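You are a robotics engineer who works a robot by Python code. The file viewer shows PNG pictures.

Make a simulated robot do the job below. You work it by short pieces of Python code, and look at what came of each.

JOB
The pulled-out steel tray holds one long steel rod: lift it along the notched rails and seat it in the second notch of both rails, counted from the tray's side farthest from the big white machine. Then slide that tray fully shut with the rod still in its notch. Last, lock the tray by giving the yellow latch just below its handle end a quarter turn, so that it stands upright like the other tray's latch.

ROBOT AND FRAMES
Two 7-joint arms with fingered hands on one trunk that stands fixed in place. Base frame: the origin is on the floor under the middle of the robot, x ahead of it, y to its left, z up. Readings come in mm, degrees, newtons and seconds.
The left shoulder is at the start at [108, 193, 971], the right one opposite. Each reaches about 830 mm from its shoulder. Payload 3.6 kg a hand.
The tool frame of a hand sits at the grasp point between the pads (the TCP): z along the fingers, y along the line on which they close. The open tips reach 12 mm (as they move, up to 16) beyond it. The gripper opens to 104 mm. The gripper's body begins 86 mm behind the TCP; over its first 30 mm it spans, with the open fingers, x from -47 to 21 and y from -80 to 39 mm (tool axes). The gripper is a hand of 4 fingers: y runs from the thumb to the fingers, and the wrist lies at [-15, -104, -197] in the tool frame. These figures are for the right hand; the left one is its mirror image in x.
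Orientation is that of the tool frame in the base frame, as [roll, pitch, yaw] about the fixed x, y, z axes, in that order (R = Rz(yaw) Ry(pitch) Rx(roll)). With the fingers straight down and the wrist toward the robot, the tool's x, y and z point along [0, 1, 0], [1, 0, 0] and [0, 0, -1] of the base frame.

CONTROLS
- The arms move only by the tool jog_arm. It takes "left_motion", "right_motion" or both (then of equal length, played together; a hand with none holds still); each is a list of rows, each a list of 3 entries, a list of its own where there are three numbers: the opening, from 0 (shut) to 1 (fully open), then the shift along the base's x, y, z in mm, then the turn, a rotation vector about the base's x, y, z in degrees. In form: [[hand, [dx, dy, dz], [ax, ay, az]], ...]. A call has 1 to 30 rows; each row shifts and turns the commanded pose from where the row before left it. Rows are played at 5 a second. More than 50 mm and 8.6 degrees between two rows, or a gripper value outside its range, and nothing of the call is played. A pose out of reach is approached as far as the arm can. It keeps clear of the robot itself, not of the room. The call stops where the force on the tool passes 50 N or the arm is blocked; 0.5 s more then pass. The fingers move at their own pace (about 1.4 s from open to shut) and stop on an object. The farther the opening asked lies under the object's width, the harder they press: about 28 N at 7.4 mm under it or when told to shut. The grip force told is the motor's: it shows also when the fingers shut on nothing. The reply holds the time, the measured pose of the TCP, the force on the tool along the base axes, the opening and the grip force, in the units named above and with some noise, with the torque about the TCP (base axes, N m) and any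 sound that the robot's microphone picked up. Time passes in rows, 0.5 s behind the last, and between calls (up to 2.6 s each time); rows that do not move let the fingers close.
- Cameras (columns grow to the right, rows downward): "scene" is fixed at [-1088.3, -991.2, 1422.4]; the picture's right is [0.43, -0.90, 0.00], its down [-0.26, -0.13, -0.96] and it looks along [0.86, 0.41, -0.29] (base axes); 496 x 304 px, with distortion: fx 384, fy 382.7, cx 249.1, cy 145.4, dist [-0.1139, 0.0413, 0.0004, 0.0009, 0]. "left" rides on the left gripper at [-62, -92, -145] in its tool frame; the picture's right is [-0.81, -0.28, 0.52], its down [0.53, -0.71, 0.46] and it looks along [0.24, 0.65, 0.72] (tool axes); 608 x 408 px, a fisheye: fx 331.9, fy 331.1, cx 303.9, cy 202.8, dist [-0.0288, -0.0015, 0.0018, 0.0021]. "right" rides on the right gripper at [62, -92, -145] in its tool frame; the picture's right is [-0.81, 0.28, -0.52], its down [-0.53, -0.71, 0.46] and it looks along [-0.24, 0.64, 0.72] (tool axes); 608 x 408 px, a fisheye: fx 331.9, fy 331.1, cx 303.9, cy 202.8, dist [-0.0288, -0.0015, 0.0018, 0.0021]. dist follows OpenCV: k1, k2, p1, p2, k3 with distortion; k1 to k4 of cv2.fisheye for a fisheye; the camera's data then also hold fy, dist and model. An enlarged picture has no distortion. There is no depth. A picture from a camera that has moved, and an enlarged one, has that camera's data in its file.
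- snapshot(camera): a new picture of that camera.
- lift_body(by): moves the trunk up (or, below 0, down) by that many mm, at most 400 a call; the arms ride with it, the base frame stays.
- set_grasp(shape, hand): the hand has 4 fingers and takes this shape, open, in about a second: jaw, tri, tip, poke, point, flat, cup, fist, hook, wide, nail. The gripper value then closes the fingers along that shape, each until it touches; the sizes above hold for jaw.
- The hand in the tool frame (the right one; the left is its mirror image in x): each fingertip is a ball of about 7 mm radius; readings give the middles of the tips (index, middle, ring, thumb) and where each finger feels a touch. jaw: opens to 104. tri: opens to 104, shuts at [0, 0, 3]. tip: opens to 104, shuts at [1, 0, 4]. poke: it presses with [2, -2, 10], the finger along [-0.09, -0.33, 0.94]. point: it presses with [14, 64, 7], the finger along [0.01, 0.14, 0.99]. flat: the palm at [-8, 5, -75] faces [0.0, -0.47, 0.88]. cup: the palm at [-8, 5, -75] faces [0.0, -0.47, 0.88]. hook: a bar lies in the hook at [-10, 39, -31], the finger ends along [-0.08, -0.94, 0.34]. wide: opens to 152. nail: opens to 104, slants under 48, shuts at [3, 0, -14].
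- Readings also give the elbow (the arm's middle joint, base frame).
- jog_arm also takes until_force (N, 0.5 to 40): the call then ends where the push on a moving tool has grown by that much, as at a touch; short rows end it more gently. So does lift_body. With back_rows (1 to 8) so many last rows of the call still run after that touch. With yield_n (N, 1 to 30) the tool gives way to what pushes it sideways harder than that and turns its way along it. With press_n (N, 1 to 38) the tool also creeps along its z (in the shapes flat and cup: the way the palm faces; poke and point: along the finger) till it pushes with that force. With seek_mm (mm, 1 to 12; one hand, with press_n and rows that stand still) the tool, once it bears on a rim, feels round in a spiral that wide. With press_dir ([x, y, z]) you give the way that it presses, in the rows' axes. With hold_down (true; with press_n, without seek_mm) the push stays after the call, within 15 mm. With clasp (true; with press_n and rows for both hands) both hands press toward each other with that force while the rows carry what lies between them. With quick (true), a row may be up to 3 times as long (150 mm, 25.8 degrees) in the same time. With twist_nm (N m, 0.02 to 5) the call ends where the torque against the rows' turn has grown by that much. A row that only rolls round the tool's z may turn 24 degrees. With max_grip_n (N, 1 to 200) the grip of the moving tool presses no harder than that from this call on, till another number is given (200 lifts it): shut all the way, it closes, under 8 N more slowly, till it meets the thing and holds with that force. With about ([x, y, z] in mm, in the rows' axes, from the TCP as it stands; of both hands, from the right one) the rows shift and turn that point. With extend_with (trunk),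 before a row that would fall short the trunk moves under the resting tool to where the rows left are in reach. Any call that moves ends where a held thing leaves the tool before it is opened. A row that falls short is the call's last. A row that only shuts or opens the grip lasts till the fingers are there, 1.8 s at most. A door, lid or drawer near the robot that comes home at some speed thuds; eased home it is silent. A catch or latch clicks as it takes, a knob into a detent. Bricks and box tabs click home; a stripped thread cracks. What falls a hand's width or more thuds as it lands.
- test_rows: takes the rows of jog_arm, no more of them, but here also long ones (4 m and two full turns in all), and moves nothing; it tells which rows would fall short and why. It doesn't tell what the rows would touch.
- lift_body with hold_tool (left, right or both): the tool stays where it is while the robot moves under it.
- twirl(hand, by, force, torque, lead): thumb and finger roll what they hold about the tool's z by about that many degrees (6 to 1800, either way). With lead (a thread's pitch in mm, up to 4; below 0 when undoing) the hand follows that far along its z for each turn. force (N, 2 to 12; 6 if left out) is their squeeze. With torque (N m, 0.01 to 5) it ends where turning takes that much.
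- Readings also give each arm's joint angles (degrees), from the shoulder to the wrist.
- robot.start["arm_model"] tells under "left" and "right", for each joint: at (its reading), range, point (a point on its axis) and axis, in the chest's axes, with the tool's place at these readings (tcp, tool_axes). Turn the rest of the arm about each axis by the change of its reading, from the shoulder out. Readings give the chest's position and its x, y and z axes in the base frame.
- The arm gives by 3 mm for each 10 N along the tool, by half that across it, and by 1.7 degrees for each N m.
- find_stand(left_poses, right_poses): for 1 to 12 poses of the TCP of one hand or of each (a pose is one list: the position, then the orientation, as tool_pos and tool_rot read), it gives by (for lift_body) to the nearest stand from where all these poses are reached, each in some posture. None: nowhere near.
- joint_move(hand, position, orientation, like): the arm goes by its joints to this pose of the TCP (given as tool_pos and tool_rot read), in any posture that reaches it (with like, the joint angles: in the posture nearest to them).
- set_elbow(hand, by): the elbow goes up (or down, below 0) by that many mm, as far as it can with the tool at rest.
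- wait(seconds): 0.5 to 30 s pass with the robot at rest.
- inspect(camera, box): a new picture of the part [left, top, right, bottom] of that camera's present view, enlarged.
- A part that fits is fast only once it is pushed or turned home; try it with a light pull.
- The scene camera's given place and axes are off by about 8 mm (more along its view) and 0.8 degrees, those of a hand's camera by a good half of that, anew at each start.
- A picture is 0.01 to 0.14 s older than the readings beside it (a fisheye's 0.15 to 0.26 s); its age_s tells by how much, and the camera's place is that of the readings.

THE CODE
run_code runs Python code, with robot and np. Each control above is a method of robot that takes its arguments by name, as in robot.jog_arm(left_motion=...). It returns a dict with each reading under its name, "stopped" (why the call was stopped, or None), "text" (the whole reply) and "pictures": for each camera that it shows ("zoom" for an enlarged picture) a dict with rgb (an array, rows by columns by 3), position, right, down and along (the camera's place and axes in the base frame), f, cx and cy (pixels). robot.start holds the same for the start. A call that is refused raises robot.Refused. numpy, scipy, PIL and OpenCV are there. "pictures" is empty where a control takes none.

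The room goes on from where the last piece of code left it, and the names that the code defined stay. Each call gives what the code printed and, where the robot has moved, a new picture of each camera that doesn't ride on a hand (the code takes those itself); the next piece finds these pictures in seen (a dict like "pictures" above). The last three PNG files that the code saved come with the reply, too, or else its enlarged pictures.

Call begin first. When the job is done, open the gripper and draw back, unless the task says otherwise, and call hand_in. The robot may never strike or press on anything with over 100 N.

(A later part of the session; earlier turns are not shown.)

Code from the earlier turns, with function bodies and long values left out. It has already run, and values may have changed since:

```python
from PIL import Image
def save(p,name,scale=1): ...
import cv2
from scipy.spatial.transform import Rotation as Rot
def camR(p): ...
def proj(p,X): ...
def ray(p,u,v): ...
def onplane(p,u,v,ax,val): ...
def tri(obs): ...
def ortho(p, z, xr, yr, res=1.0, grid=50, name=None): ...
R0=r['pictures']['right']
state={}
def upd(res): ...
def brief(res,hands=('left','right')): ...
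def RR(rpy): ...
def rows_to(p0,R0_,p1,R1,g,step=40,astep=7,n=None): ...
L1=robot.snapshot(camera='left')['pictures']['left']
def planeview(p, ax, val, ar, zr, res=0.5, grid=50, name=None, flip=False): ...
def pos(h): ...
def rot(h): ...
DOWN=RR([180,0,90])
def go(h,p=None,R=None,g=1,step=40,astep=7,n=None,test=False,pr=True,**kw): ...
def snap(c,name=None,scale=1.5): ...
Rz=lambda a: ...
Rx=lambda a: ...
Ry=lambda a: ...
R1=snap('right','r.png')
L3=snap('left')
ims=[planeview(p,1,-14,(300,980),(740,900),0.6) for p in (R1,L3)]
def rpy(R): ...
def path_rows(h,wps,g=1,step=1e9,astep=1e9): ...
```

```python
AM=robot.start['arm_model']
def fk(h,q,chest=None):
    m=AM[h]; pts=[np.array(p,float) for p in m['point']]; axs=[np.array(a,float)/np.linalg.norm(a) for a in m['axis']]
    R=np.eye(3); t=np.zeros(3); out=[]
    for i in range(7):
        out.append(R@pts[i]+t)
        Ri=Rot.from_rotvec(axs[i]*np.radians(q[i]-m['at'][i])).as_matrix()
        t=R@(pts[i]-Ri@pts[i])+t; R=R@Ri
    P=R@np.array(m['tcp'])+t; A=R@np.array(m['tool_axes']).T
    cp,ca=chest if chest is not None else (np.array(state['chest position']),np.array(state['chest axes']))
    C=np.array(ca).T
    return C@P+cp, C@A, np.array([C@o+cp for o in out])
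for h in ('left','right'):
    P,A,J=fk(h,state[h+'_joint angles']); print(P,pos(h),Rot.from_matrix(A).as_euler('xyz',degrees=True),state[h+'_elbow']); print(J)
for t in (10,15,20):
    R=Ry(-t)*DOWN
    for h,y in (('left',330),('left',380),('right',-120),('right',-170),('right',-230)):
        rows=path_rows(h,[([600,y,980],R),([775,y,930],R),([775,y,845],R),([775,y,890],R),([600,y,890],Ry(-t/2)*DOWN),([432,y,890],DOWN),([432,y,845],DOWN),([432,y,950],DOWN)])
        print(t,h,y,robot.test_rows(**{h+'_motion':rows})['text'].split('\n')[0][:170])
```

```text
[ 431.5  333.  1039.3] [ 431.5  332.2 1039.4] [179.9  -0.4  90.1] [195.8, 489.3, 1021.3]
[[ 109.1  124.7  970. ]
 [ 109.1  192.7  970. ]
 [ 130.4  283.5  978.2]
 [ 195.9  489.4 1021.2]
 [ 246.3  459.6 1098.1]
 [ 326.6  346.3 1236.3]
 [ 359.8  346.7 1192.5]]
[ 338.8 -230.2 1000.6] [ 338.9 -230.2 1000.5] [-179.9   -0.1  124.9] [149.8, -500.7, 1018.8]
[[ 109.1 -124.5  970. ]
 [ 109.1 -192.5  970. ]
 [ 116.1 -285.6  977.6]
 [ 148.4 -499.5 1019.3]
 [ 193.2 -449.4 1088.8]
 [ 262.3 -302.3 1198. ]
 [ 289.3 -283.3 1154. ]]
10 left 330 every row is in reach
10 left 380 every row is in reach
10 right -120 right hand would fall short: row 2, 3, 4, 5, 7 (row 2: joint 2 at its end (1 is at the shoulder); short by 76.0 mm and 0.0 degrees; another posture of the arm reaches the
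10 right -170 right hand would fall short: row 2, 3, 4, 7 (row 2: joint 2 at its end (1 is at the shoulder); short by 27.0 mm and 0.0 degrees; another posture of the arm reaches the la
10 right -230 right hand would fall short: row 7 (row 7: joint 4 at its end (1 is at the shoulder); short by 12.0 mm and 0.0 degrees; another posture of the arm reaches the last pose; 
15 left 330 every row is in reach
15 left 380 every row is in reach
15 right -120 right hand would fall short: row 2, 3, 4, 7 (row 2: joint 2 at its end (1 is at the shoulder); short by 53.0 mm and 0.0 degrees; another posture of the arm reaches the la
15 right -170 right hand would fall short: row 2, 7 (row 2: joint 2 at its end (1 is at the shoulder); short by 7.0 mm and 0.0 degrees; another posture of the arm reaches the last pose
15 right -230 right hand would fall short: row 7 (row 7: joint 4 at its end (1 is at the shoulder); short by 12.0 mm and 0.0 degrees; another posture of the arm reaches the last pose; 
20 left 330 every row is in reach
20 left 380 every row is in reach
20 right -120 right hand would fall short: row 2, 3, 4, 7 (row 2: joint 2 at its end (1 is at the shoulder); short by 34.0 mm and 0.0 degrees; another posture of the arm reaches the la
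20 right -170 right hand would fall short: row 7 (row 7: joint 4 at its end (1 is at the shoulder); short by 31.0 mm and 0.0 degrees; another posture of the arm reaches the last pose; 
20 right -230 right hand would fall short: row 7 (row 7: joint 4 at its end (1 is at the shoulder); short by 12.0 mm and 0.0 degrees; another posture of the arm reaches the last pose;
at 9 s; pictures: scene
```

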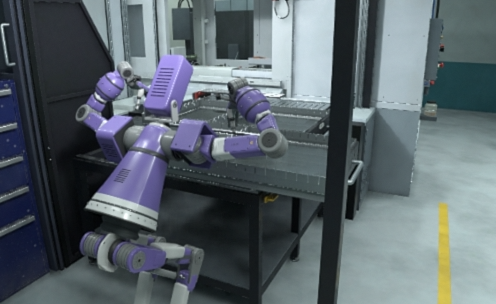

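```python
for t,t2 in ((15,-5),(15,-10),(10,-5),(20,-10)):
    R=Ry(-t)*DOWN; R2=Ry(-t2)*DOWN
    for h,y in (('left',350),('left',390),('right',-200),('right',-230),('right',-250)):
        rows=path_rows(h,[([600,y,960],R),([775,y,915],R),([775,y,843],R),([775,y,890],R),([600,y,890],Ry(-(t+t2)/2)*DOWN),([432,y,890],R2),([432,y,840],R2),([432,y,950],R2)])
        print(t,t2,h,y,robot.test_rows(**{h+'_motion':rows})['text'].split('\n')[0][:170])
```

```text
15 -5 left 350 every row is in reach
15 -5 left 390 every row is in reach
15 -5 right -200 every row is in reach
15 -5 right -230 every row is in reach
15 -5 right -250 every row is in reach
15 -10 left 350 every row is in reach
15 -10 left 390 every row is in reach
15 -10 right -200 every row is in reach
15 -10 right -230 every row is in reach
15 -10 right -250 every row is in reach
10 -5 left 350 every row is in reach
10 -5 left 390 every row is in reach
10 -5 right -200 right hand would fall short: row 2 (row 2: joint 2 at its end (1 is at the shoulder); short by 4.0 mm and 0.0 degrees; another posture of the arm reaches the last pose; w
10 -5 right -230 every row is in reach
10 -5 right -250 every row is in reach
20 -10 left 350 every row is in reach
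20 -10 left 390 every row is in reach
20 -10 right -200 every row is in reach
20 -10 right -230 every row is in reach
20 -10 right -250 every row is in reach
at 9 s; pictures: scene
```

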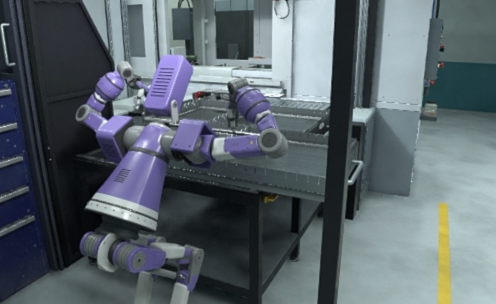

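```python
def go2(pl,Rl,pr_,Rr,gl=1,gr=1,step=40,astep=7,n=None,test=False,pr=True,**kw):
    a=rows_to(pos('left'),rot('left'),pl,Rl,gl,step,astep,n); b=rows_to(pos('right'),rot('right'),pr_,Rr,gr,step,astep,n)
    n=max(len(a),len(b))
    a=rows_to(pos('left'),rot('left'),pl,Rl,gl,n=n); b=rows_to(pos('right'),rot('right'),pr_,Rr,gr,n=n)
    if test: print(robot.test_rows(left_motion=a,right_motion=b)['text']); return
    res=upd(robot.jog_arm(left_motion=a,right_motion=b,**kw))
    if pr: brief(res)
    return res
RP=Ry(-15)*DOWN
go2([700,360,960],RP,[700,-215,960],RP,test=True)
go2([700,360,960],RP,[700,-215,960],RP,step=30)
brief(upd(robot.wait(seconds=1)))
L4=snap('left','l.png'); R4=snap('right','r.png')
a=ortho(L4,849,(650,950),(-350,550),0.8); b=ortho(R4,849,(650,950),(-350,550),0.8)
Image.fromarray(np.vstack([a,b])).save('a.png')
```

```text
every row is in reach
left fingertips at the last pose, as now bent (base frame): [[757.0, 353.0, 972.0], [758.0, 370.0, 972.0], [758.0, 387.0, 976.0], [643.0, 359.0, 943.0]]
right fingertips at the last pose, as now bent (base frame): [[757.0, -209.0, 972.0], [758.0, -226.0, 972.0], [757.0, -243.0, 976.0], [644.0, -215.0, 943.0]]
t 12.4 stopped: None
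left pos [701.8, 358.4, 959.9] rot [165.3, -0.1, 90.2] F [0.7, 0.5, -0.2] T [0.01, 0.04, 0.02] w 103.8 gf 0.0
   q [133.0, 56.9, -66.5, 78.7, 68.3, -67.8, 20.8] elbow [299.9, 437.6, 998.5]
right pos [701.2, -213.5, 959.5] rot [164.7, 0.2, 90.0] F [-0.9, 0.6, -0.1] T [0.0, 0.01, 0.01] w 103.8 gf 0.0
   q [-25.5, 133.1, 80.2, 89.7, 69.5, -61.3, 49.5] elbow [321.7, -399.8, 1068.8]
t 13.4 stopped: None
left pos [701.4, 358.4, 960.4] rot [165.2, -0.1, 90.2] F [0.9, 1.0, 1.3] T [0.03, -0.02, -0.01] w 103.8 gf 0.1
   q [133.0, 57.0, -66.5, 78.8, 68.3, -67.8, 20.9] elbow [299.9, 437.6, 998.5]
right pos [701.4, -215.7, 959.8] rot [164.7, 0.0, 90.1] F [0.0, -0.1, 0.5] T [0.02, 0.01, -0.01] w 103.8 gf 0.0
   q [-25.5, 133.0, 80.3, 89.8, 69.5, -61.3, 49.6] elbow [317.5, -402.1, 1067.3]
at 13 s; pictures: scene, l.png, r.png, a.png
```

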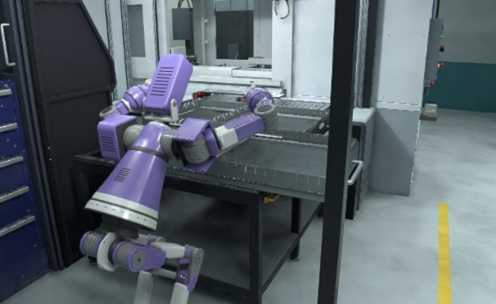

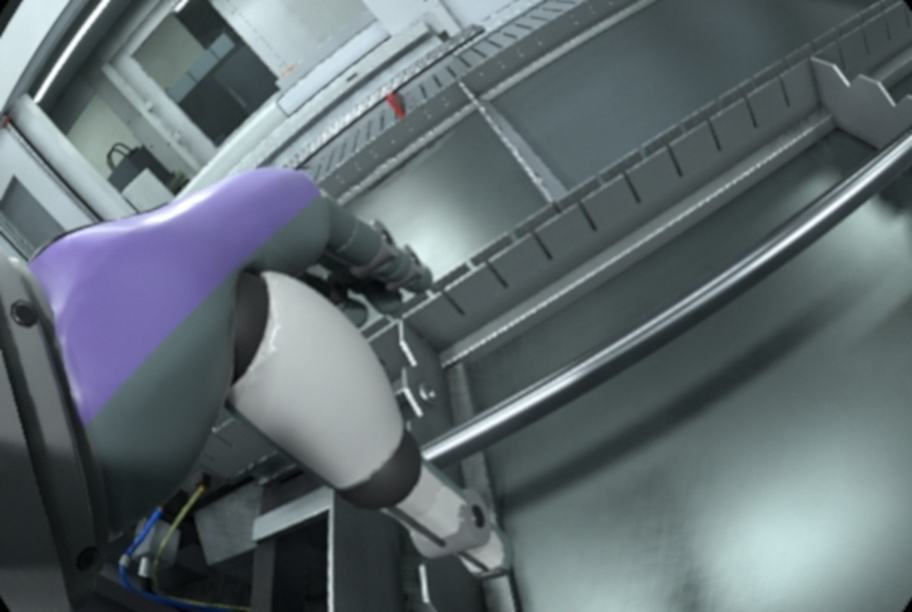

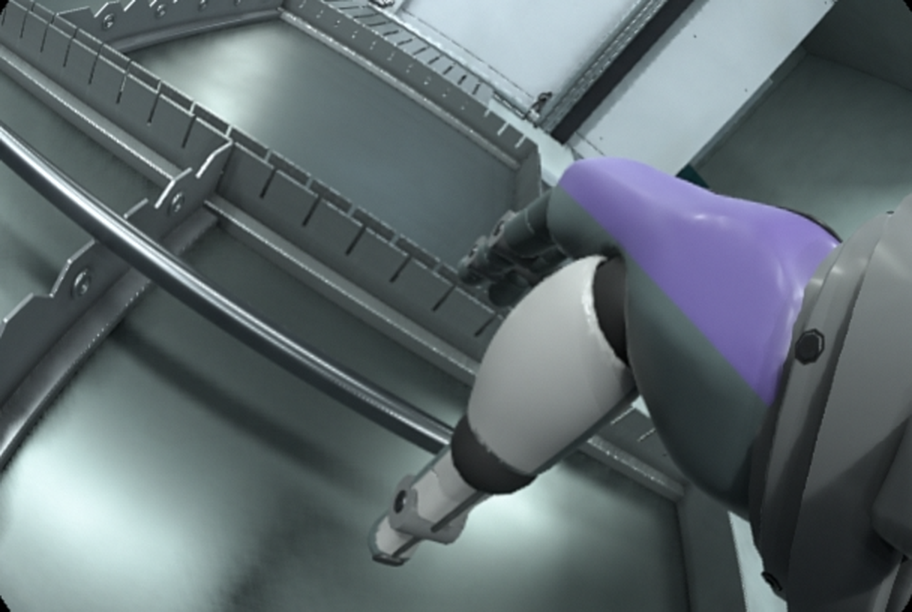

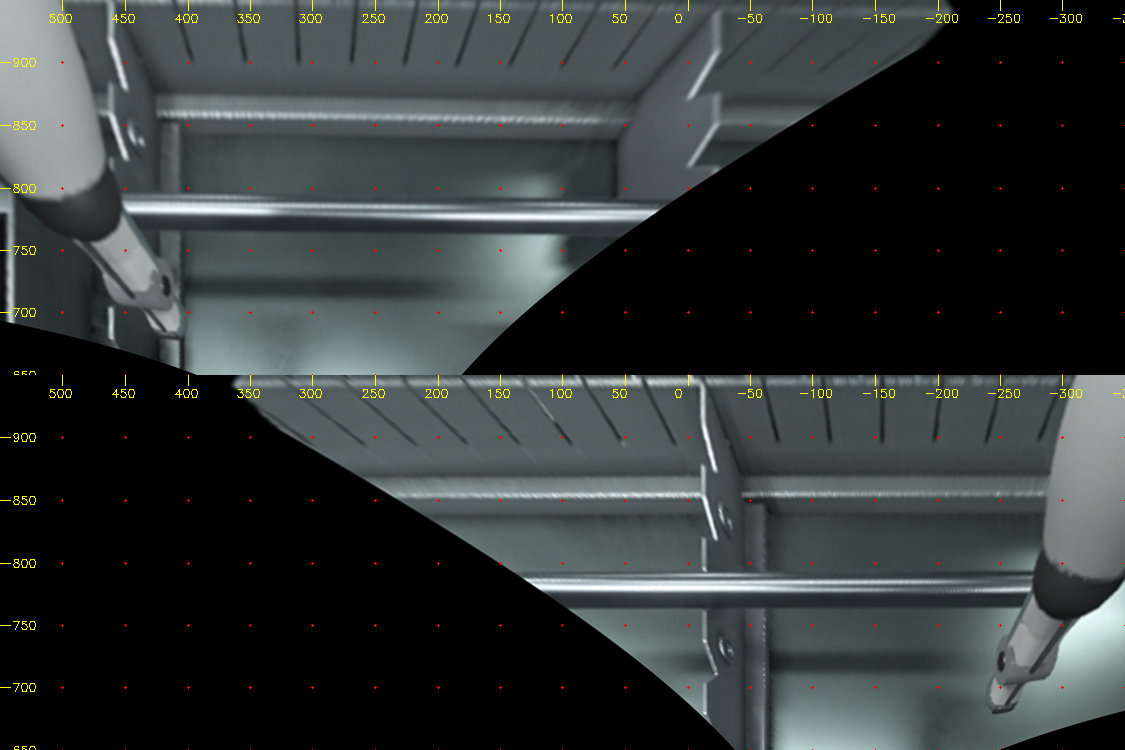

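```python
go2([762,360,912],RP,[761,-215,912],RP,gl=0.7,gr=0.7,step=25,pr=False)
upd(robot.wait(seconds=0.6))
L5=snap('left'); R5=snap('right')
go2([779.5,360,846],RP,[778,-215,846],RP,gl=0.7,gr=0.7,step=10,until_force=5)
res=upd(robot.wait(seconds=0.8)); print(res['text'])
L6=snap('left','l.png'); R6=snap('right','r.png')
ims=[]
for a_,b_ in ((L5,R5),(L6,R6)):
    a=ortho(a_,850,(720,840),(150,500),0.6); b=ortho(b_,850,(720,840),(-350,0),0.6); ims.append(np.hstack([a,b]))
Image.fromarray(np.vstack(ims)).save('a.png')
```

```text
t 18.5 stopped: None
left pos [781.3, 361.3, 844.0] rot [165.0, 0.3, 89.8] F [-0.4, 0.2, 0.7] T [0.01, -0.02, -0.01] w 72.8 gf 0.1
   q [122.1, 45.8, -66.0, 58.2, 66.2, -51.4, 11.8] elbow [345.1, 397.3, 950.2]
right pos [777.0, -215.9, 846.2] rot [164.9, -0.1, 90.1] F [0.0, -0.2, -0.5] T [-0.05, 0.0, 0.0] w 73.0 gf 0.1
   q [-37.8, 141.9, 75.5, 72.5, 65.0, -45.8, 48.8] elbow [365.3, -363.8, 1021.8]
time: 19.3
left_tool_pos: [781.7, 361.3, 844.3]
left_tool_rot: [165.0, 0.2, 89.8]
left_ft_force: [-1.0, -0.7, 0.2]
left_mean force: [-0.18, 0.02, 0.18]
left_wrist_torque: [0.01, -0.02, -0.02]
left_grip_width: 72.8
left_gripper_force: 0.0
left_shape: jaw
left_fingertips: [[-6.0, 44.5, 3.5], [11.1, 43.9, 4.4], [26.3, 44.0, -0.2], [-0.2, -43.8, 2.7]]
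left_joint angles: [122.1, 45.7, -66.0, 58.0, 66.2, -51.4, 11.7]
left_elbow: [348.3, 399.4, 948.4]
right_tool_pos: [776.9, -216.0, 846.3]
right_tool_rot: [164.9, -0.1, 90.1]
right_ft_force: [0.5, 0.3, 0.7]
right_mean force: [0.06, -0.22, -0.01]
right_wrist_torque: [0.02, 0.0, -0.01]
right_grip_width: 73.0
right_gripper_force: 0.0
right_shape: jaw
right_fingertips: [[5.9, 44.2, 4.0], [-10.4, 43.1, 4.0], [-27.0, 44.5, -0.6], [-0.2, -43.7, 3.5]]
right_joint angles: [-37.8, 141.9, 75.5, 72.5, 65.0, -45.8, 48.8]
right_elbow: [365.3, -363.8, 1021.8]
trunk travel left (down, up): [-200.0, 336.0]
chest position: [93.8, 0.7, 982.9]
chest axes: [[0.7711, 0.0, -0.6368], [0.0, 1.0, 0.0], [0.6368, 0.0, 0.7711]]
at 19 s; pictures: scene, l.png, r.png, a.png
```

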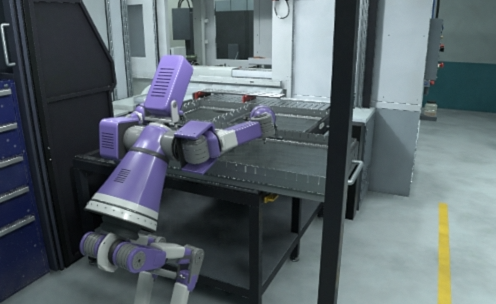

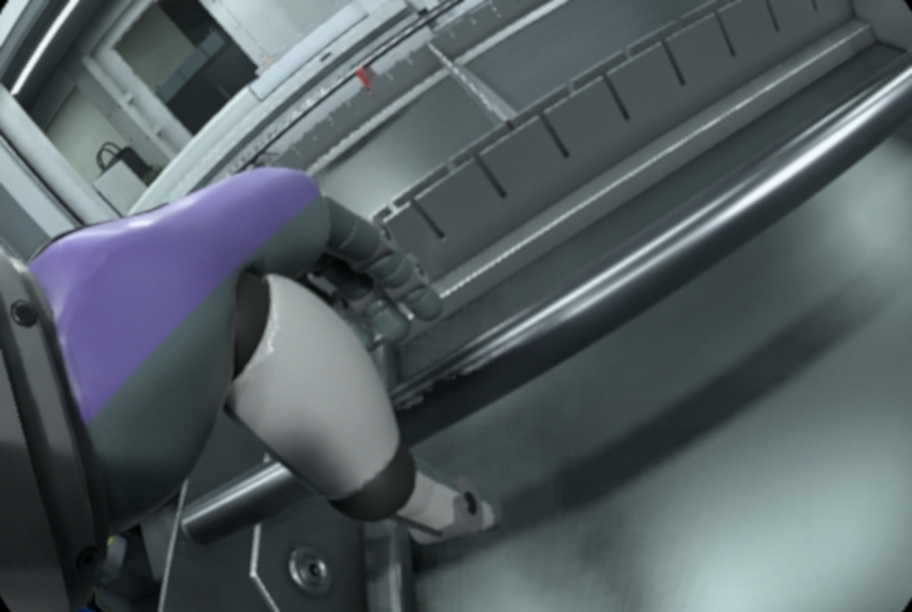

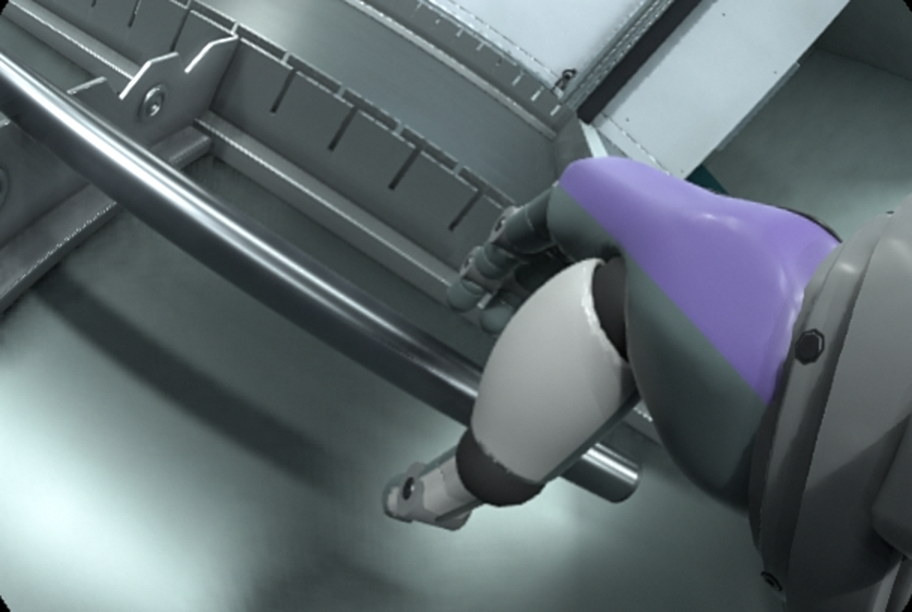

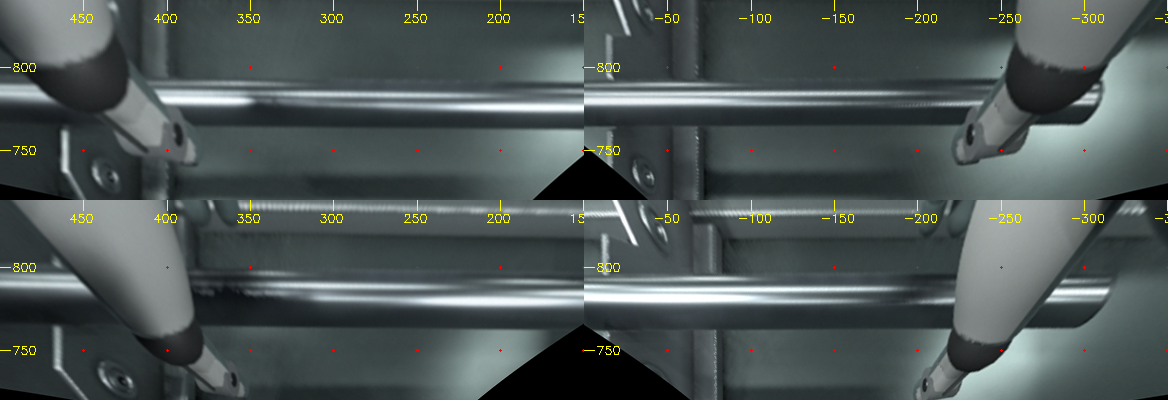

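```python
go2([776,360,850],RP,[775.5,-215,850],RP,gl=0.4,gr=0.4,n=3,pr=False)
res=upd(robot.wait(seconds=0.6)); brief(res)
st=lambda g,n=1:[[g,[0,0,0],[0,0,0]]]*n
res=upd(robot.jog_arm(left_motion=st(0,6),right_motion=st(0,6),max_grip_n=6)); print(res['text'])
L7=snap('left','l.png'); R7=snap('right','r.png')
```

```text
t 20.9 stopped: None
left pos [774.9, 358.8, 850.2] rot [165.4, 0.0, 89.7] F [-0.7, 0.0, 0.6] T [-0.04, 0.01, 0.0] w 41.0 gf 0.0
   q [122.8, 46.5, -67.5, 59.7, 66.4, -52.2, 13.1] elbow [341.8, 398.3, 954.6]
right pos [775.4, -216.0, 848.8] rot [165.2, 0.2, 89.5] F [0.1, 0.3, -0.6] T [-0.05, 0.0, 0.0] w 41.2 gf 0.1
   q [-37.9, 142.3, 75.3, 72.0, 65.2, -46.3, 49.0] elbow [368.2, -359.1, 1022.0]
time: 23.6
left_tool_pos: [775.5, 358.6, 849.1]
left_tool_rot: [165.4, -0.1, 89.7]
left_ft_force: [-1.1, -0.4, -0.1]
left_mean force: [-0.27, -0.13, 0.12]
left_wrist_torque: [-0.01, 0.01, -0.03]
left_grip_width: 16.9
left_gripper_force: 5.7
left_shape: jaw
left_fingertips: [[-5.9, 14.3, 3.0], [11.0, 15.1, 3.8], [28.7, 15.0, 0.0], [-0.1, -18.4, 3.5]]
left_touch: [[-6.3, 9.6, 2.4], [11.1, 9.0, 1.7], [27.9, 8.3, -0.4], [-0.2, -12.4, 2.7]]
left_joint angles: [122.8, 46.5, -67.5, 59.8, 66.4, -52.2, 13.0]
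left_elbow: [341.8, 398.3, 954.6]
right_tool_pos: [775.6, -215.9, 848.5]
right_tool_rot: [165.3, 0.3, 89.7]
right_ft_force: [1.2, -0.5, -0.1]
right_mean force: [0.93, -0.08, 0.25]
right_wrist_torque: [0.0, -0.02, 0.08]
right_grip_width: 16.3
right_gripper_force: 5.8
right_shape: jaw
right_fingertips: [[6.2, 13.9, 4.2], [-11.2, 12.8, 3.8], [-27.7, 14.3, 0.5], [0.6, -18.1, 3.7]]
right_touch: [[5.7, 8.3, 1.7], [-11.2, 7.7, 1.8], [-27.7, 9.1, 0.5], [0.5, -12.9, 0.9]]
right_joint angles: [-37.9, 142.3, 75.3, 72.0, 65.2, -46.3, 48.9]
right_elbow: [368.2, -359.1, 1022.0]
left joints allow a turn about the tool's z of: [30.0, -80.0]
right joints allow a turn about the tool's z of: [20.0, -40.0]
trunk travel left (down, up): [-200.0, 336.0]
chest position: [91.1, 0.1, 986.3]
chest axes: [[0.7732, 0.0, -0.6342], [0.0, 1.0, 0.0], [0.6342, 0.0, 0.7732]]
at 24 s; pictures: scene, l.png, r.png
```

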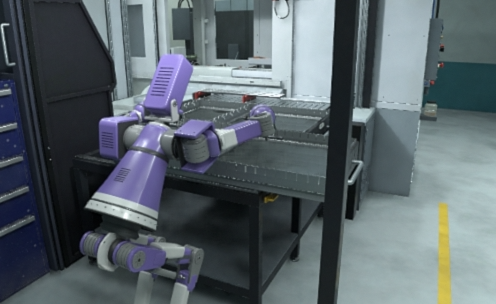

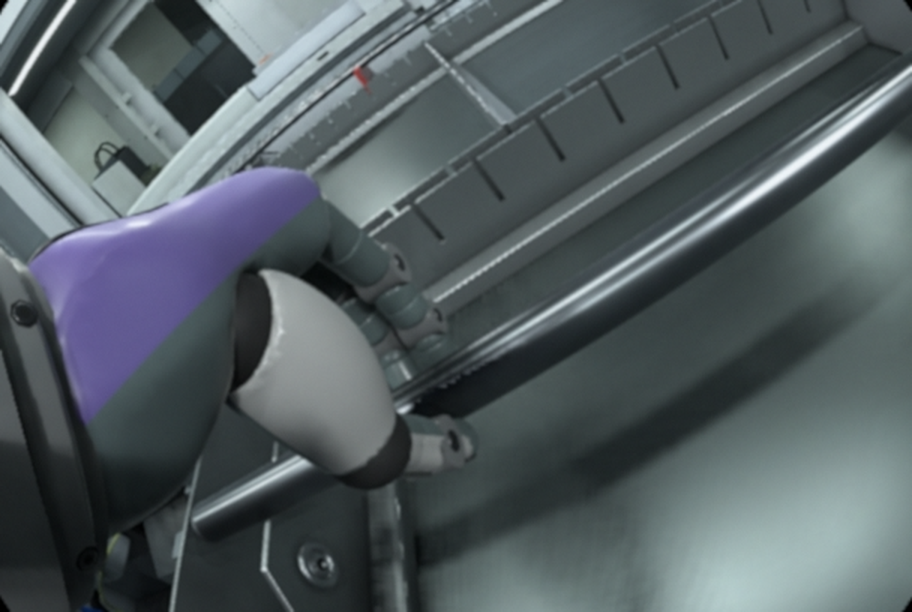

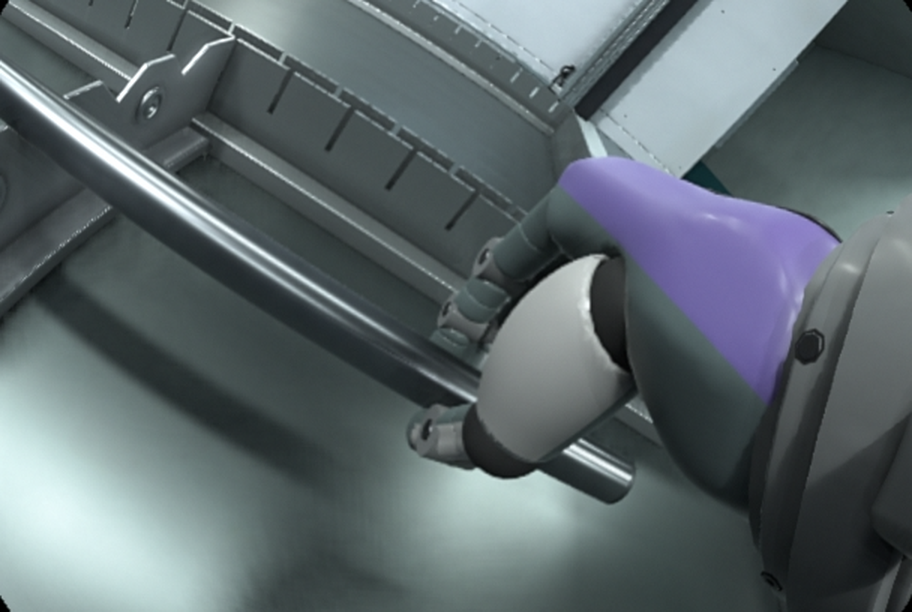

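```python
res=upd(robot.jog_arm(left_motion=st(0.35,3),right_motion=st(0.35,3)))
d=[1.0-0.8,0,-4.2]
res=upd(robot.jog_arm(left_motion=[[0.35,d,[0,0,0]]]+st(0.35,2),right_motion=[[0.35,d,[0,0,0]]]+st(0.35,2))); brief(res)
res=upd(robot.jog_arm(left_motion=st(0,4),right_motion=st(0,4),max_grip_n=8))
def touch(res,hands=('left','right')):
    for h in hands: print(h,'tips',res.get(h+'_fingertips'),'touch',res.get(h+'_touch'),'meanF',res.get(h+'_mean force'))
brief(res); touch(res)
res=upd(robot.jog_arm(left_motion=st(0,4),right_motion=st(0,4),max_grip_n=200)); brief(res); touch(res)
L7=snap('left','l.png'); R7=snap('right','r.png')
```

```text
t 26.1 stopped: None
left pos [776.0, 358.9, 846.4] rot [165.4, 0.0, 89.7] F [-0.5, -1.4, 0.6] T [0.0, 0.03, 0.02] w 34.4 gf 0.1
   q [122.3, 46.6, -67.5, 59.9, 66.2, -51.8, 13.2] elbow [342.2, 401.5, 954.3]
right pos [774.7, -214.2, 845.6] rot [165.4, 0.2, 89.6] F [0.0, -0.9, 0.0] T [-0.02, 0.02, -0.02] w 34.6 gf 0.0
   q [-38.2, 142.3, 75.1, 72.3, 64.5, -46.1, 49.7] elbow [367.6, -362.1, 1025.1]
t 28.9 stopped: None
left pos [775.4, 358.8, 845.0] rot [165.6, -0.1, 89.6] F [-0.7, -1.0, -0.4] T [0.02, 0.06, -0.08] w 14.0 gf 7.9
   q [122.2, 46.5, -67.4, 59.6, 66.4, -51.7, 12.9] elbow [339.8, 398.7, 954.6]
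right pos [776.6, -215.2, 843.6] rot [165.5, 0.2, 89.6] F [1.9, -0.7, -1.8] T [-0.01, -0.04, 0.02] w 11.1 gf 7.4
   q [-38.2, 142.3, 75.0, 72.4, 64.5, -46.0, 49.7] elbow [365.4, -362.6, 1024.3]
left tips [[-6.1, 11.9, 4.5], [11.3, 13.6, 4.0], [26.5, 13.7, -0.1], [0.1, -15.0, 3.3]] touch [[-6.0, 8.0, 1.2], [10.7, 7.7, 0.8], [27.3, 9.3, -2.2], [0.3, -10.4, -0.9]] meanF [0.66, -0.23, 0.03]
right tips [[5.7, 11.3, 3.8], [-9.5, 13.0, 4.3], [-27.9, 15.2, -0.3], [-0.6, -15.3, 3.1]] touch [[6.4, 9.0, -0.6], [-10.9, 6.6, 0.8], [-28.6, 9.9, -1.8], [-0.2, -10.3, -1.9]] meanF [0.56, -0.24, -0.04]
t 30.0 stopped: None
left pos [775.9, 359.9, 842.1] rot [165.7, -0.2, 89.5] F [-4.5, -0.5, -7.2] T [-0.03, -0.06, -0.15] w 10.4 gf 28.4
   q [122.0, 46.6, -67.5, 60.0, 66.3, -51.6, 13.1] elbow [342.0, 402.1, 955.9]
right pos [778.0, -214.9, 840.9] rot [165.5, 0.2, 89.7] F [0.1, 0.7, -8.3] T [0.01, -0.02, 0.11] w 9.1 gf 27.7
   q [-38.4, 142.3, 75.0, 72.2, 64.5, -45.7, 49.6] elbow [369.3, -361.3, 1023.0]
left tips [[-3.9, 10.3, 2.8], [11.0, 10.0, 2.9], [27.8, 14.0, -1.4], [-0.1, -12.0, 2.0]] touch [[-4.9, 9.2, -0.8], [10.7, 7.3, -0.3], [27.8, 8.5, -3.2], [0.6, -10.7, -3.3]] meanF [-0.91, -1.06, -4.52]
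right tips [[3.5, 8.9, 2.4], [-9.8, 8.6, 3.0], [-26.5, 13.2, -0.5], [0.1, -11.0, 1.7]] touch [[4.2, 8.7, -4.4], [-10.5, 6.8, -1.3], [-27.4, 9.0, -3.3], [0.1, -9.3, -4.7]] meanF [-0.2, -0.15, -5.5]
at 30 s; pictures: scene, l.png, r.png
```

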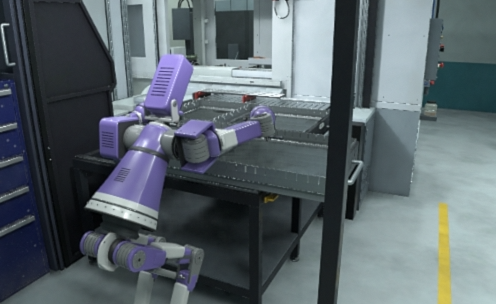

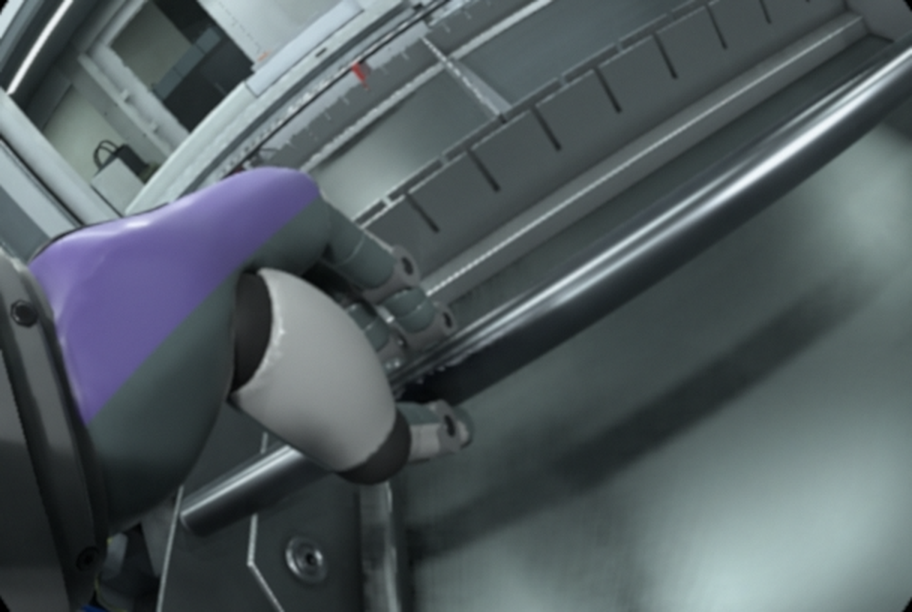

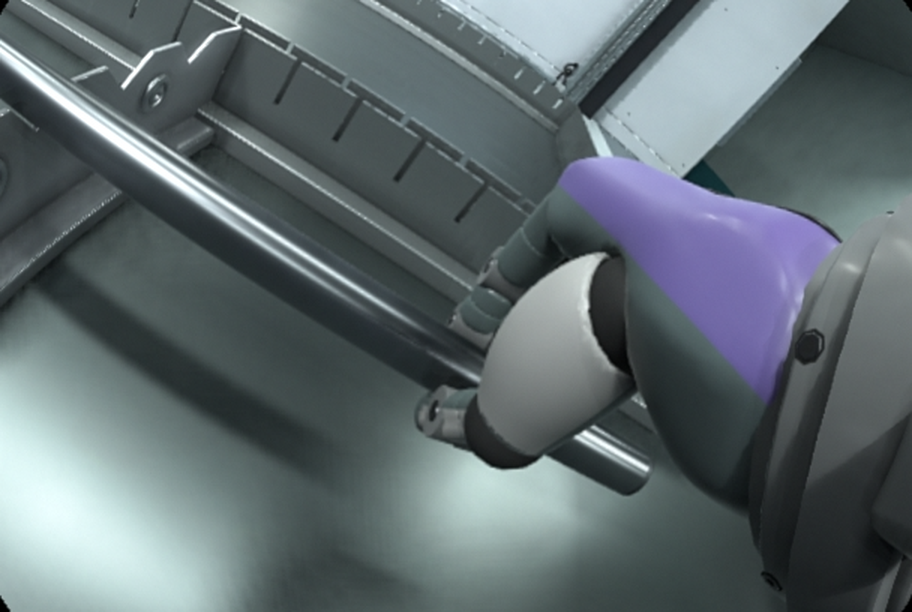

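```python
up=[[0,[0,0,5],[0,0,0]]]*9+st(0,3)
res=upd(robot.jog_arm(left_motion=up,right_motion=up)); brief(res); touch(res)
L8=snap('left','l.png'); R8=snap('right','r.png')
```

```text
t 32.5 stopped: None
left pos [776.9, 360.7, 891.2] rot [165.4, -0.2, 89.7] F [0.6, -2.2, -12.5] T [-0.02, -0.01, -0.14] w 10.0 gf 28.3
   q [127.7, 45.5, -67.0, 58.0, 67.5, -56.6, 11.3] elbow [346.4, 399.9, 976.5]
right pos [776.0, -214.5, 889.7] rot [165.3, 0.1, 89.9] F [0.7, 2.7, -10.4] T [0.0, -0.01, 0.07] w 8.4 gf 28.7
   q [-34.4, 142.7, 77.5, 70.9, 69.4, -50.1, 44.5] elbow [364.5, -358.2, 1041.5]
left tips [[-3.4, 10.0, 3.0], [11.0, 10.0, 2.9], [27.8, 14.0, -1.4], [0.2, -12.4, 2.1]] touch [[-2.9, 9.2, -1.9], [9.7, 7.4, -0.4], [27.5, 8.8, -2.7], [0.2, -9.4, -3.1]] meanF [0.06, -2.08, -13.01]
right tips [[3.5, 8.9, 2.4], [-9.8, 8.6, 3.0], [-26.8, 13.0, -1.7], [0.1, -11.0, 1.7]] touch [[3.9, 9.2, -4.2], [-9.9, 6.8, -0.9], [-26.4, 8.6, -3.6], [1.0, -8.7, -6.2]] meanF [0.37, 2.06, -10.55]
at 33 s; pictures: scene, l.png, r.png
```

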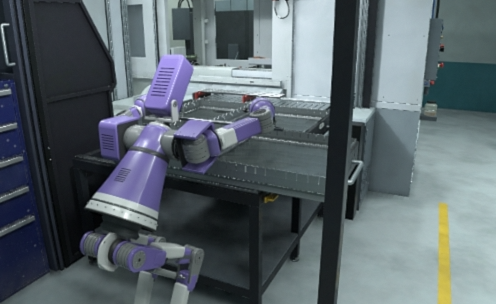

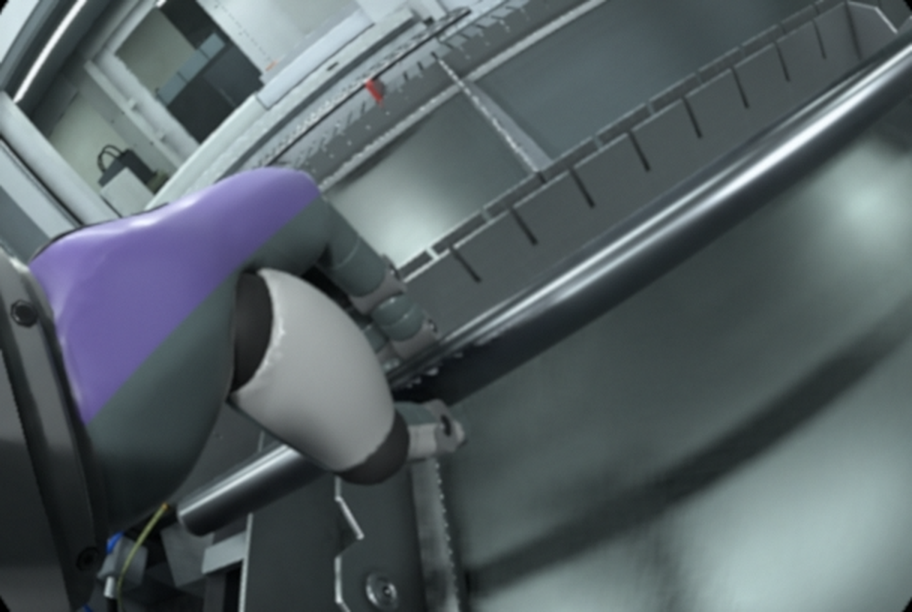

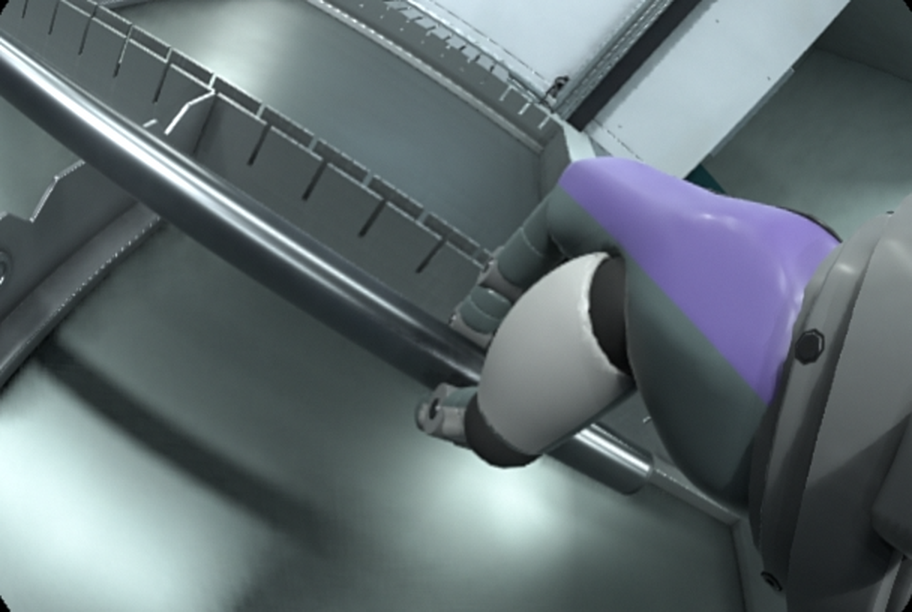

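```python
w=np.array([0.3,0.6,0.9]+[1]*21+[0.9,0.6,0.3]); w/=w.sum()
rows=[[0,[-344.5*a,0,0],[0,20*a,0]] for a in w]+st(0,3)
t=robot.test_rows(left_motion=rows,right_motion=rows)['text']; print(t)
if t.startswith('every row'):
    res=upd(robot.jog_arm(left_motion=rows,right_motion=rows)); brief(res); touch(res)
    upd(robot.wait(seconds=0.6))
    L9=snap('left','l.png'); R9=snap('right','r.png')
    ims=[planeview(R9,1,-15,(300,700),(780,920),0.4),planeview(L9,1,462,(300,700),(780,920),0.4),planeview(L9,1,-15,(300,700),(780,920),0.4)]
    Image.fromarray(np.vstack(ims)).save('a.png')
```

```text
every row is in reach
left fingertips at the last pose, as now bent (base frame): [[441.0, 357.0, 887.0], [441.0, 371.0, 886.0], [445.0, 388.0, 891.0], [419.0, 361.0, 890.0]]
right fingertips at the last pose, as now bent (base frame): [[440.0, -212.0, 886.0], [440.0, -225.0, 886.0], [445.0, -242.0, 890.0], [420.0, -215.0, 889.0]]
t 39.7 stopped: None
left pos [430.9, 359.0, 891.3] rot [-175.0, 0.0, 89.7] F [-1.0, 1.2, -13.1] T [-0.06, -0.02, -0.1] w 9.4 gf 27.9
   q [127.3, 94.3, -60.7, 126.6, 89.2, -84.6, 32.8] elbow [110.1, 505.2, 985.8]
right pos [432.9, -215.8, 891.3] rot [-174.5, 0.1, 89.9] F [-0.4, -0.7, -10.8] T [0.09, 0.1, -0.08] w 6.3 gf 27.8
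   q [-13.1, 108.3, 79.8, 137.6, 87.8, -85.7, 65.8] elbow [210.6, -478.6, 1041.3]
left tips [[-1.8, 9.4, 2.7], [11.0, 9.3, 3.4], [26.7, 13.9, -0.5], [0.1, -9.9, 0.8]] touch [[-2.5, 9.7, -4.0], [9.5, 8.7, -0.3], [26.8, 9.2, -4.3], [-0.6, -8.1, -6.4]] meanF [-0.24, -1.08, -12.95]
right tips [[6.4, 8.4, 3.1], [-12.7, 5.9, 2.2], [-28.5, 11.0, -0.9], [-0.9, -6.3, 1.3]] touch [[7.1, 11.6, -8.1], [-11.6, 8.3, -5.2], [-29.4, 10.3, -5.2], [-0.8, -5.8, -9.4]] meanF [0.12, 0.87, -10.82]
at 40 s; pictures: scene, l.png, r.png, a.png
```

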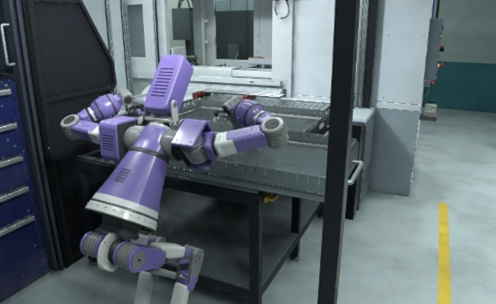

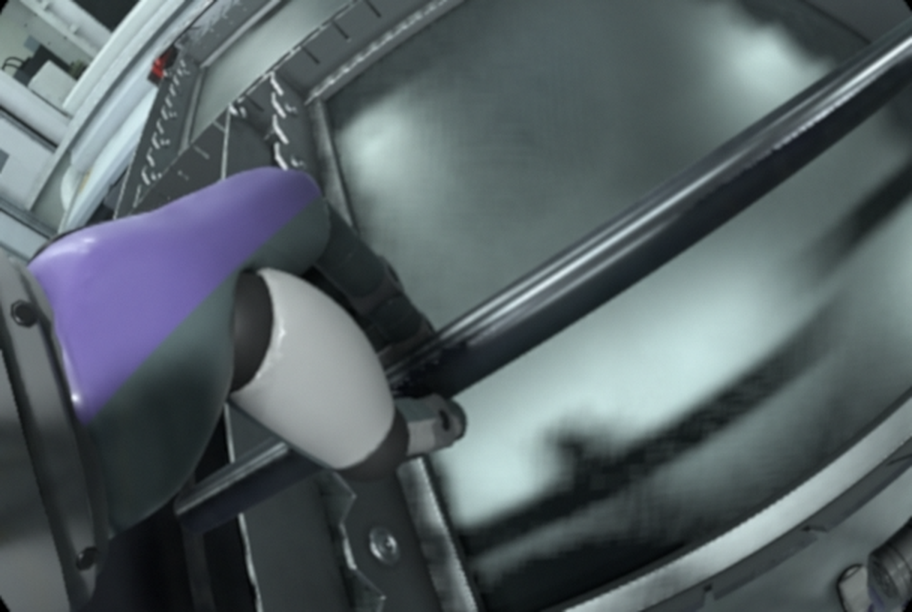

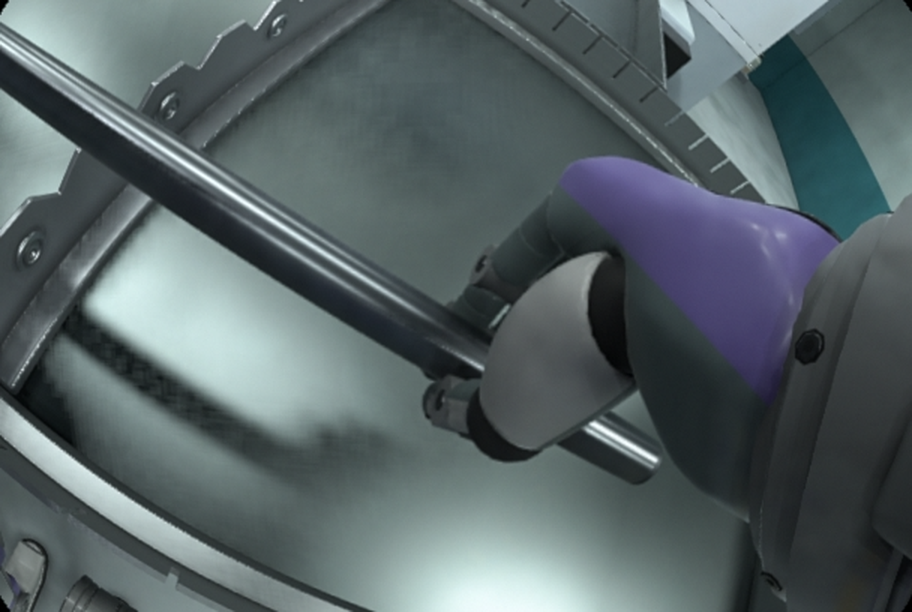

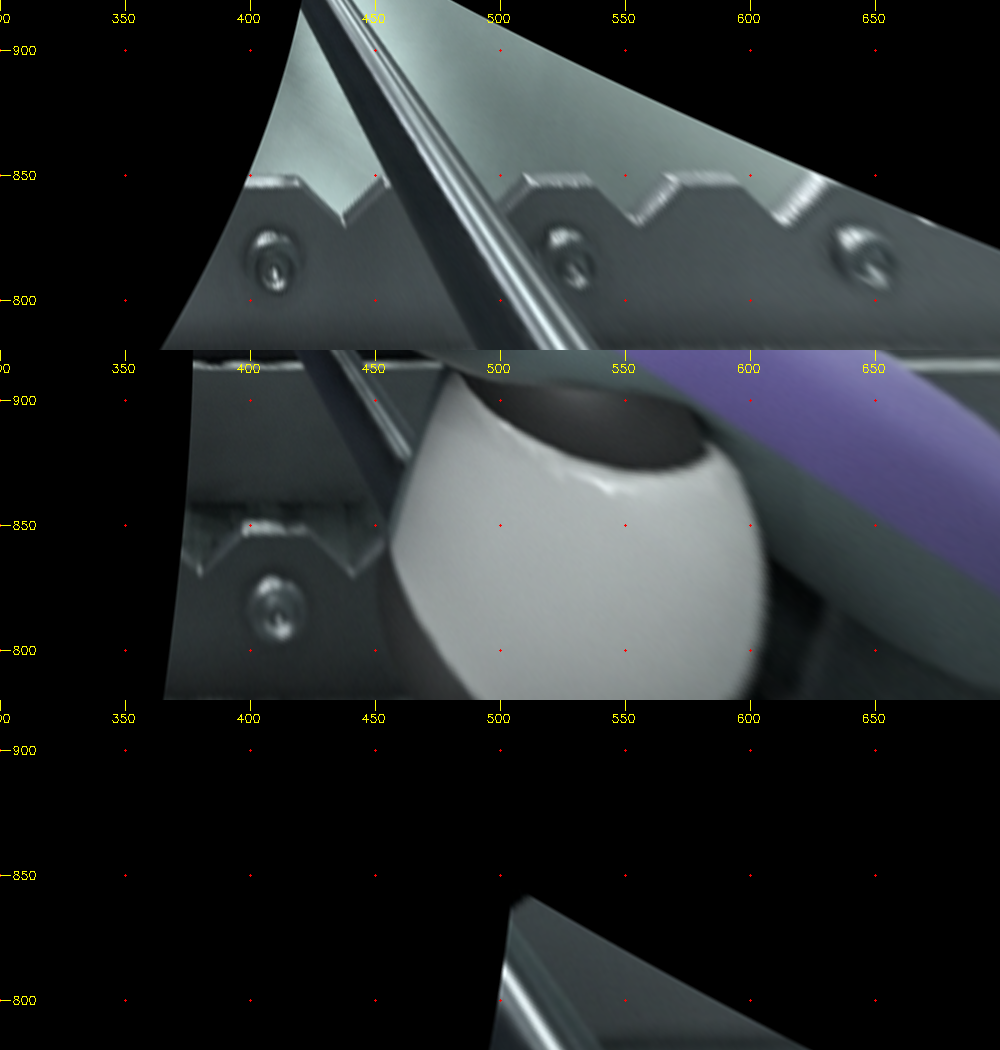

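```python
rl=[[0,[0.3,0,-5],[0,0,0]]]*6; rr=[[0,[0.0,0,-5.4],[0,0,0]]]*6
res=upd(robot.jog_arm(left_motion=rl+st(0,2),right_motion=rr+st(0,2),until_force=6)); brief(res); touch(res)
rows=[[0,[0,0,-2],[0,0,0]]]*15
res=upd(robot.jog_arm(left_motion=rows,right_motion=rows,until_force=5)); brief(res)
res=upd(robot.wait(seconds=0.8)); brief(res); touch(res)
L9=snap('left','l.png'); R9=snap('right','r.png')
```

```text
t 42.2 stopped: None
left pos [432.4, 359.8, 861.6] rot [-174.9, 0.1, 89.8] F [-0.3, 1.0, -14.2] T [-0.08, 0.09, -0.06] w 7.8 gf 28.4
   q [123.7, 96.5, -63.8, 128.5, 86.1, -78.5, 33.2] elbow [99.6, 505.6, 983.0]
right pos [431.8, -214.4, 858.7] rot [-174.5, 0.1, 89.6] F [0.5, -1.7, -10.0] T [0.03, 0.06, -0.04] w 5.8 gf 28.3
   q [-16.0, 106.9, 76.2, 140.7, 81.9, -82.6, 68.3] elbow [210.4, -482.3, 1031.6]
left tips [[-3.5, 9.0, 3.4], [10.4, 6.5, 2.5], [27.0, 10.9, -1.4], [1.7, -6.9, 0.3]] touch [[-4.9, 12.8, -7.1], [10.4, 8.6, -5.3], [25.8, 10.1, -5.4], [-0.3, -6.0, -9.2]] meanF [0.02, 1.29, -13.03]
right tips [[7.3, 7.9, 3.5], [-10.7, 6.3, 2.2], [-28.5, 11.0, -0.9], [-0.2, -5.7, 1.1]] touch [[7.6, 14.4, -12.1], [-10.9, 8.5, -6.2], [-27.5, 9.5, -5.8], [-0.1, -6.3, -10.1]] meanF [0.56, -1.21, -11.12]
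t 45.4 stopped: stopped in row 13 (right hand): the force on the tool changed by as much as was asked; the commanded pose now lies on the row's line, as far along as the tool got
left pos [432.4, 360.7, 838.3] rot [-175.0, 0.1, 89.8] F [-2.0, 1.7, -12.9] T [-0.14, 0.02, -0.07] w 6.6 gf 27.9
   q [120.9, 98.1, -66.2, 130.0, 83.4, -73.9, 33.9] elbow [92.3, 505.8, 985.2]
right pos [431.2, -216.1, 836.2] rot [-174.5, 0.1, 89.6] F [-0.5, -1.8, -10.1] T [0.11, 0.01, -0.1] w 3.2 gf 27.8
   q [-18.1, 106.2, 73.2, 142.3, 77.2, -80.4, 69.8] elbow [210.3, -484.8, 1026.3]
t 46.2 stopped: None
left pos [432.5, 360.4, 838.3] rot [-175.0, 0.3, 89.9] F [-1.6, 2.7, -12.7] T [-0.11, 0.03, -0.1] w 6.4 gf 28.2
   q [120.9, 98.1, -66.2, 130.0, 83.5, -73.8, 33.9] elbow [92.3, 505.8, 985.2]
right pos [431.1, -215.9, 836.2] rot [-174.6, 0.2, 89.7] F [-0.1, -1.0, -9.2] T [0.05, 0.01, -0.04] w 3.4 gf 28.3
   q [-18.1, 106.2, 73.3, 142.3, 77.2, -80.4, 69.7] elbow [210.3, -484.8, 1026.3]
left tips [[-4.5, 7.1, 1.9], [9.7, 4.1, 2.9], [26.7, 9.4, -2.4], [0.1, -6.6, 1.1]] touch [[-4.9, 11.0, -7.7], [10.2, 8.9, -5.5], [27.7, 8.7, -5.7], [0.3, -7.2, -11.0]] meanF [-1.18, 2.31, -12.51]
right tips [[6.8, 5.7, 3.3], [-10.8, 3.1, 1.5], [-27.1, 8.9, -1.9], [0.3, -5.2, 0.8]] touch [[8.1, 12.2, -13.0], [-11.1, 6.6, -7.3], [-28.0, 7.9, -6.4], [0.4, -7.3, -10.9]] meanF [-0.52, -1.45, -9.78]
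at 46 s; pictures: scene, l.png, r.png
```

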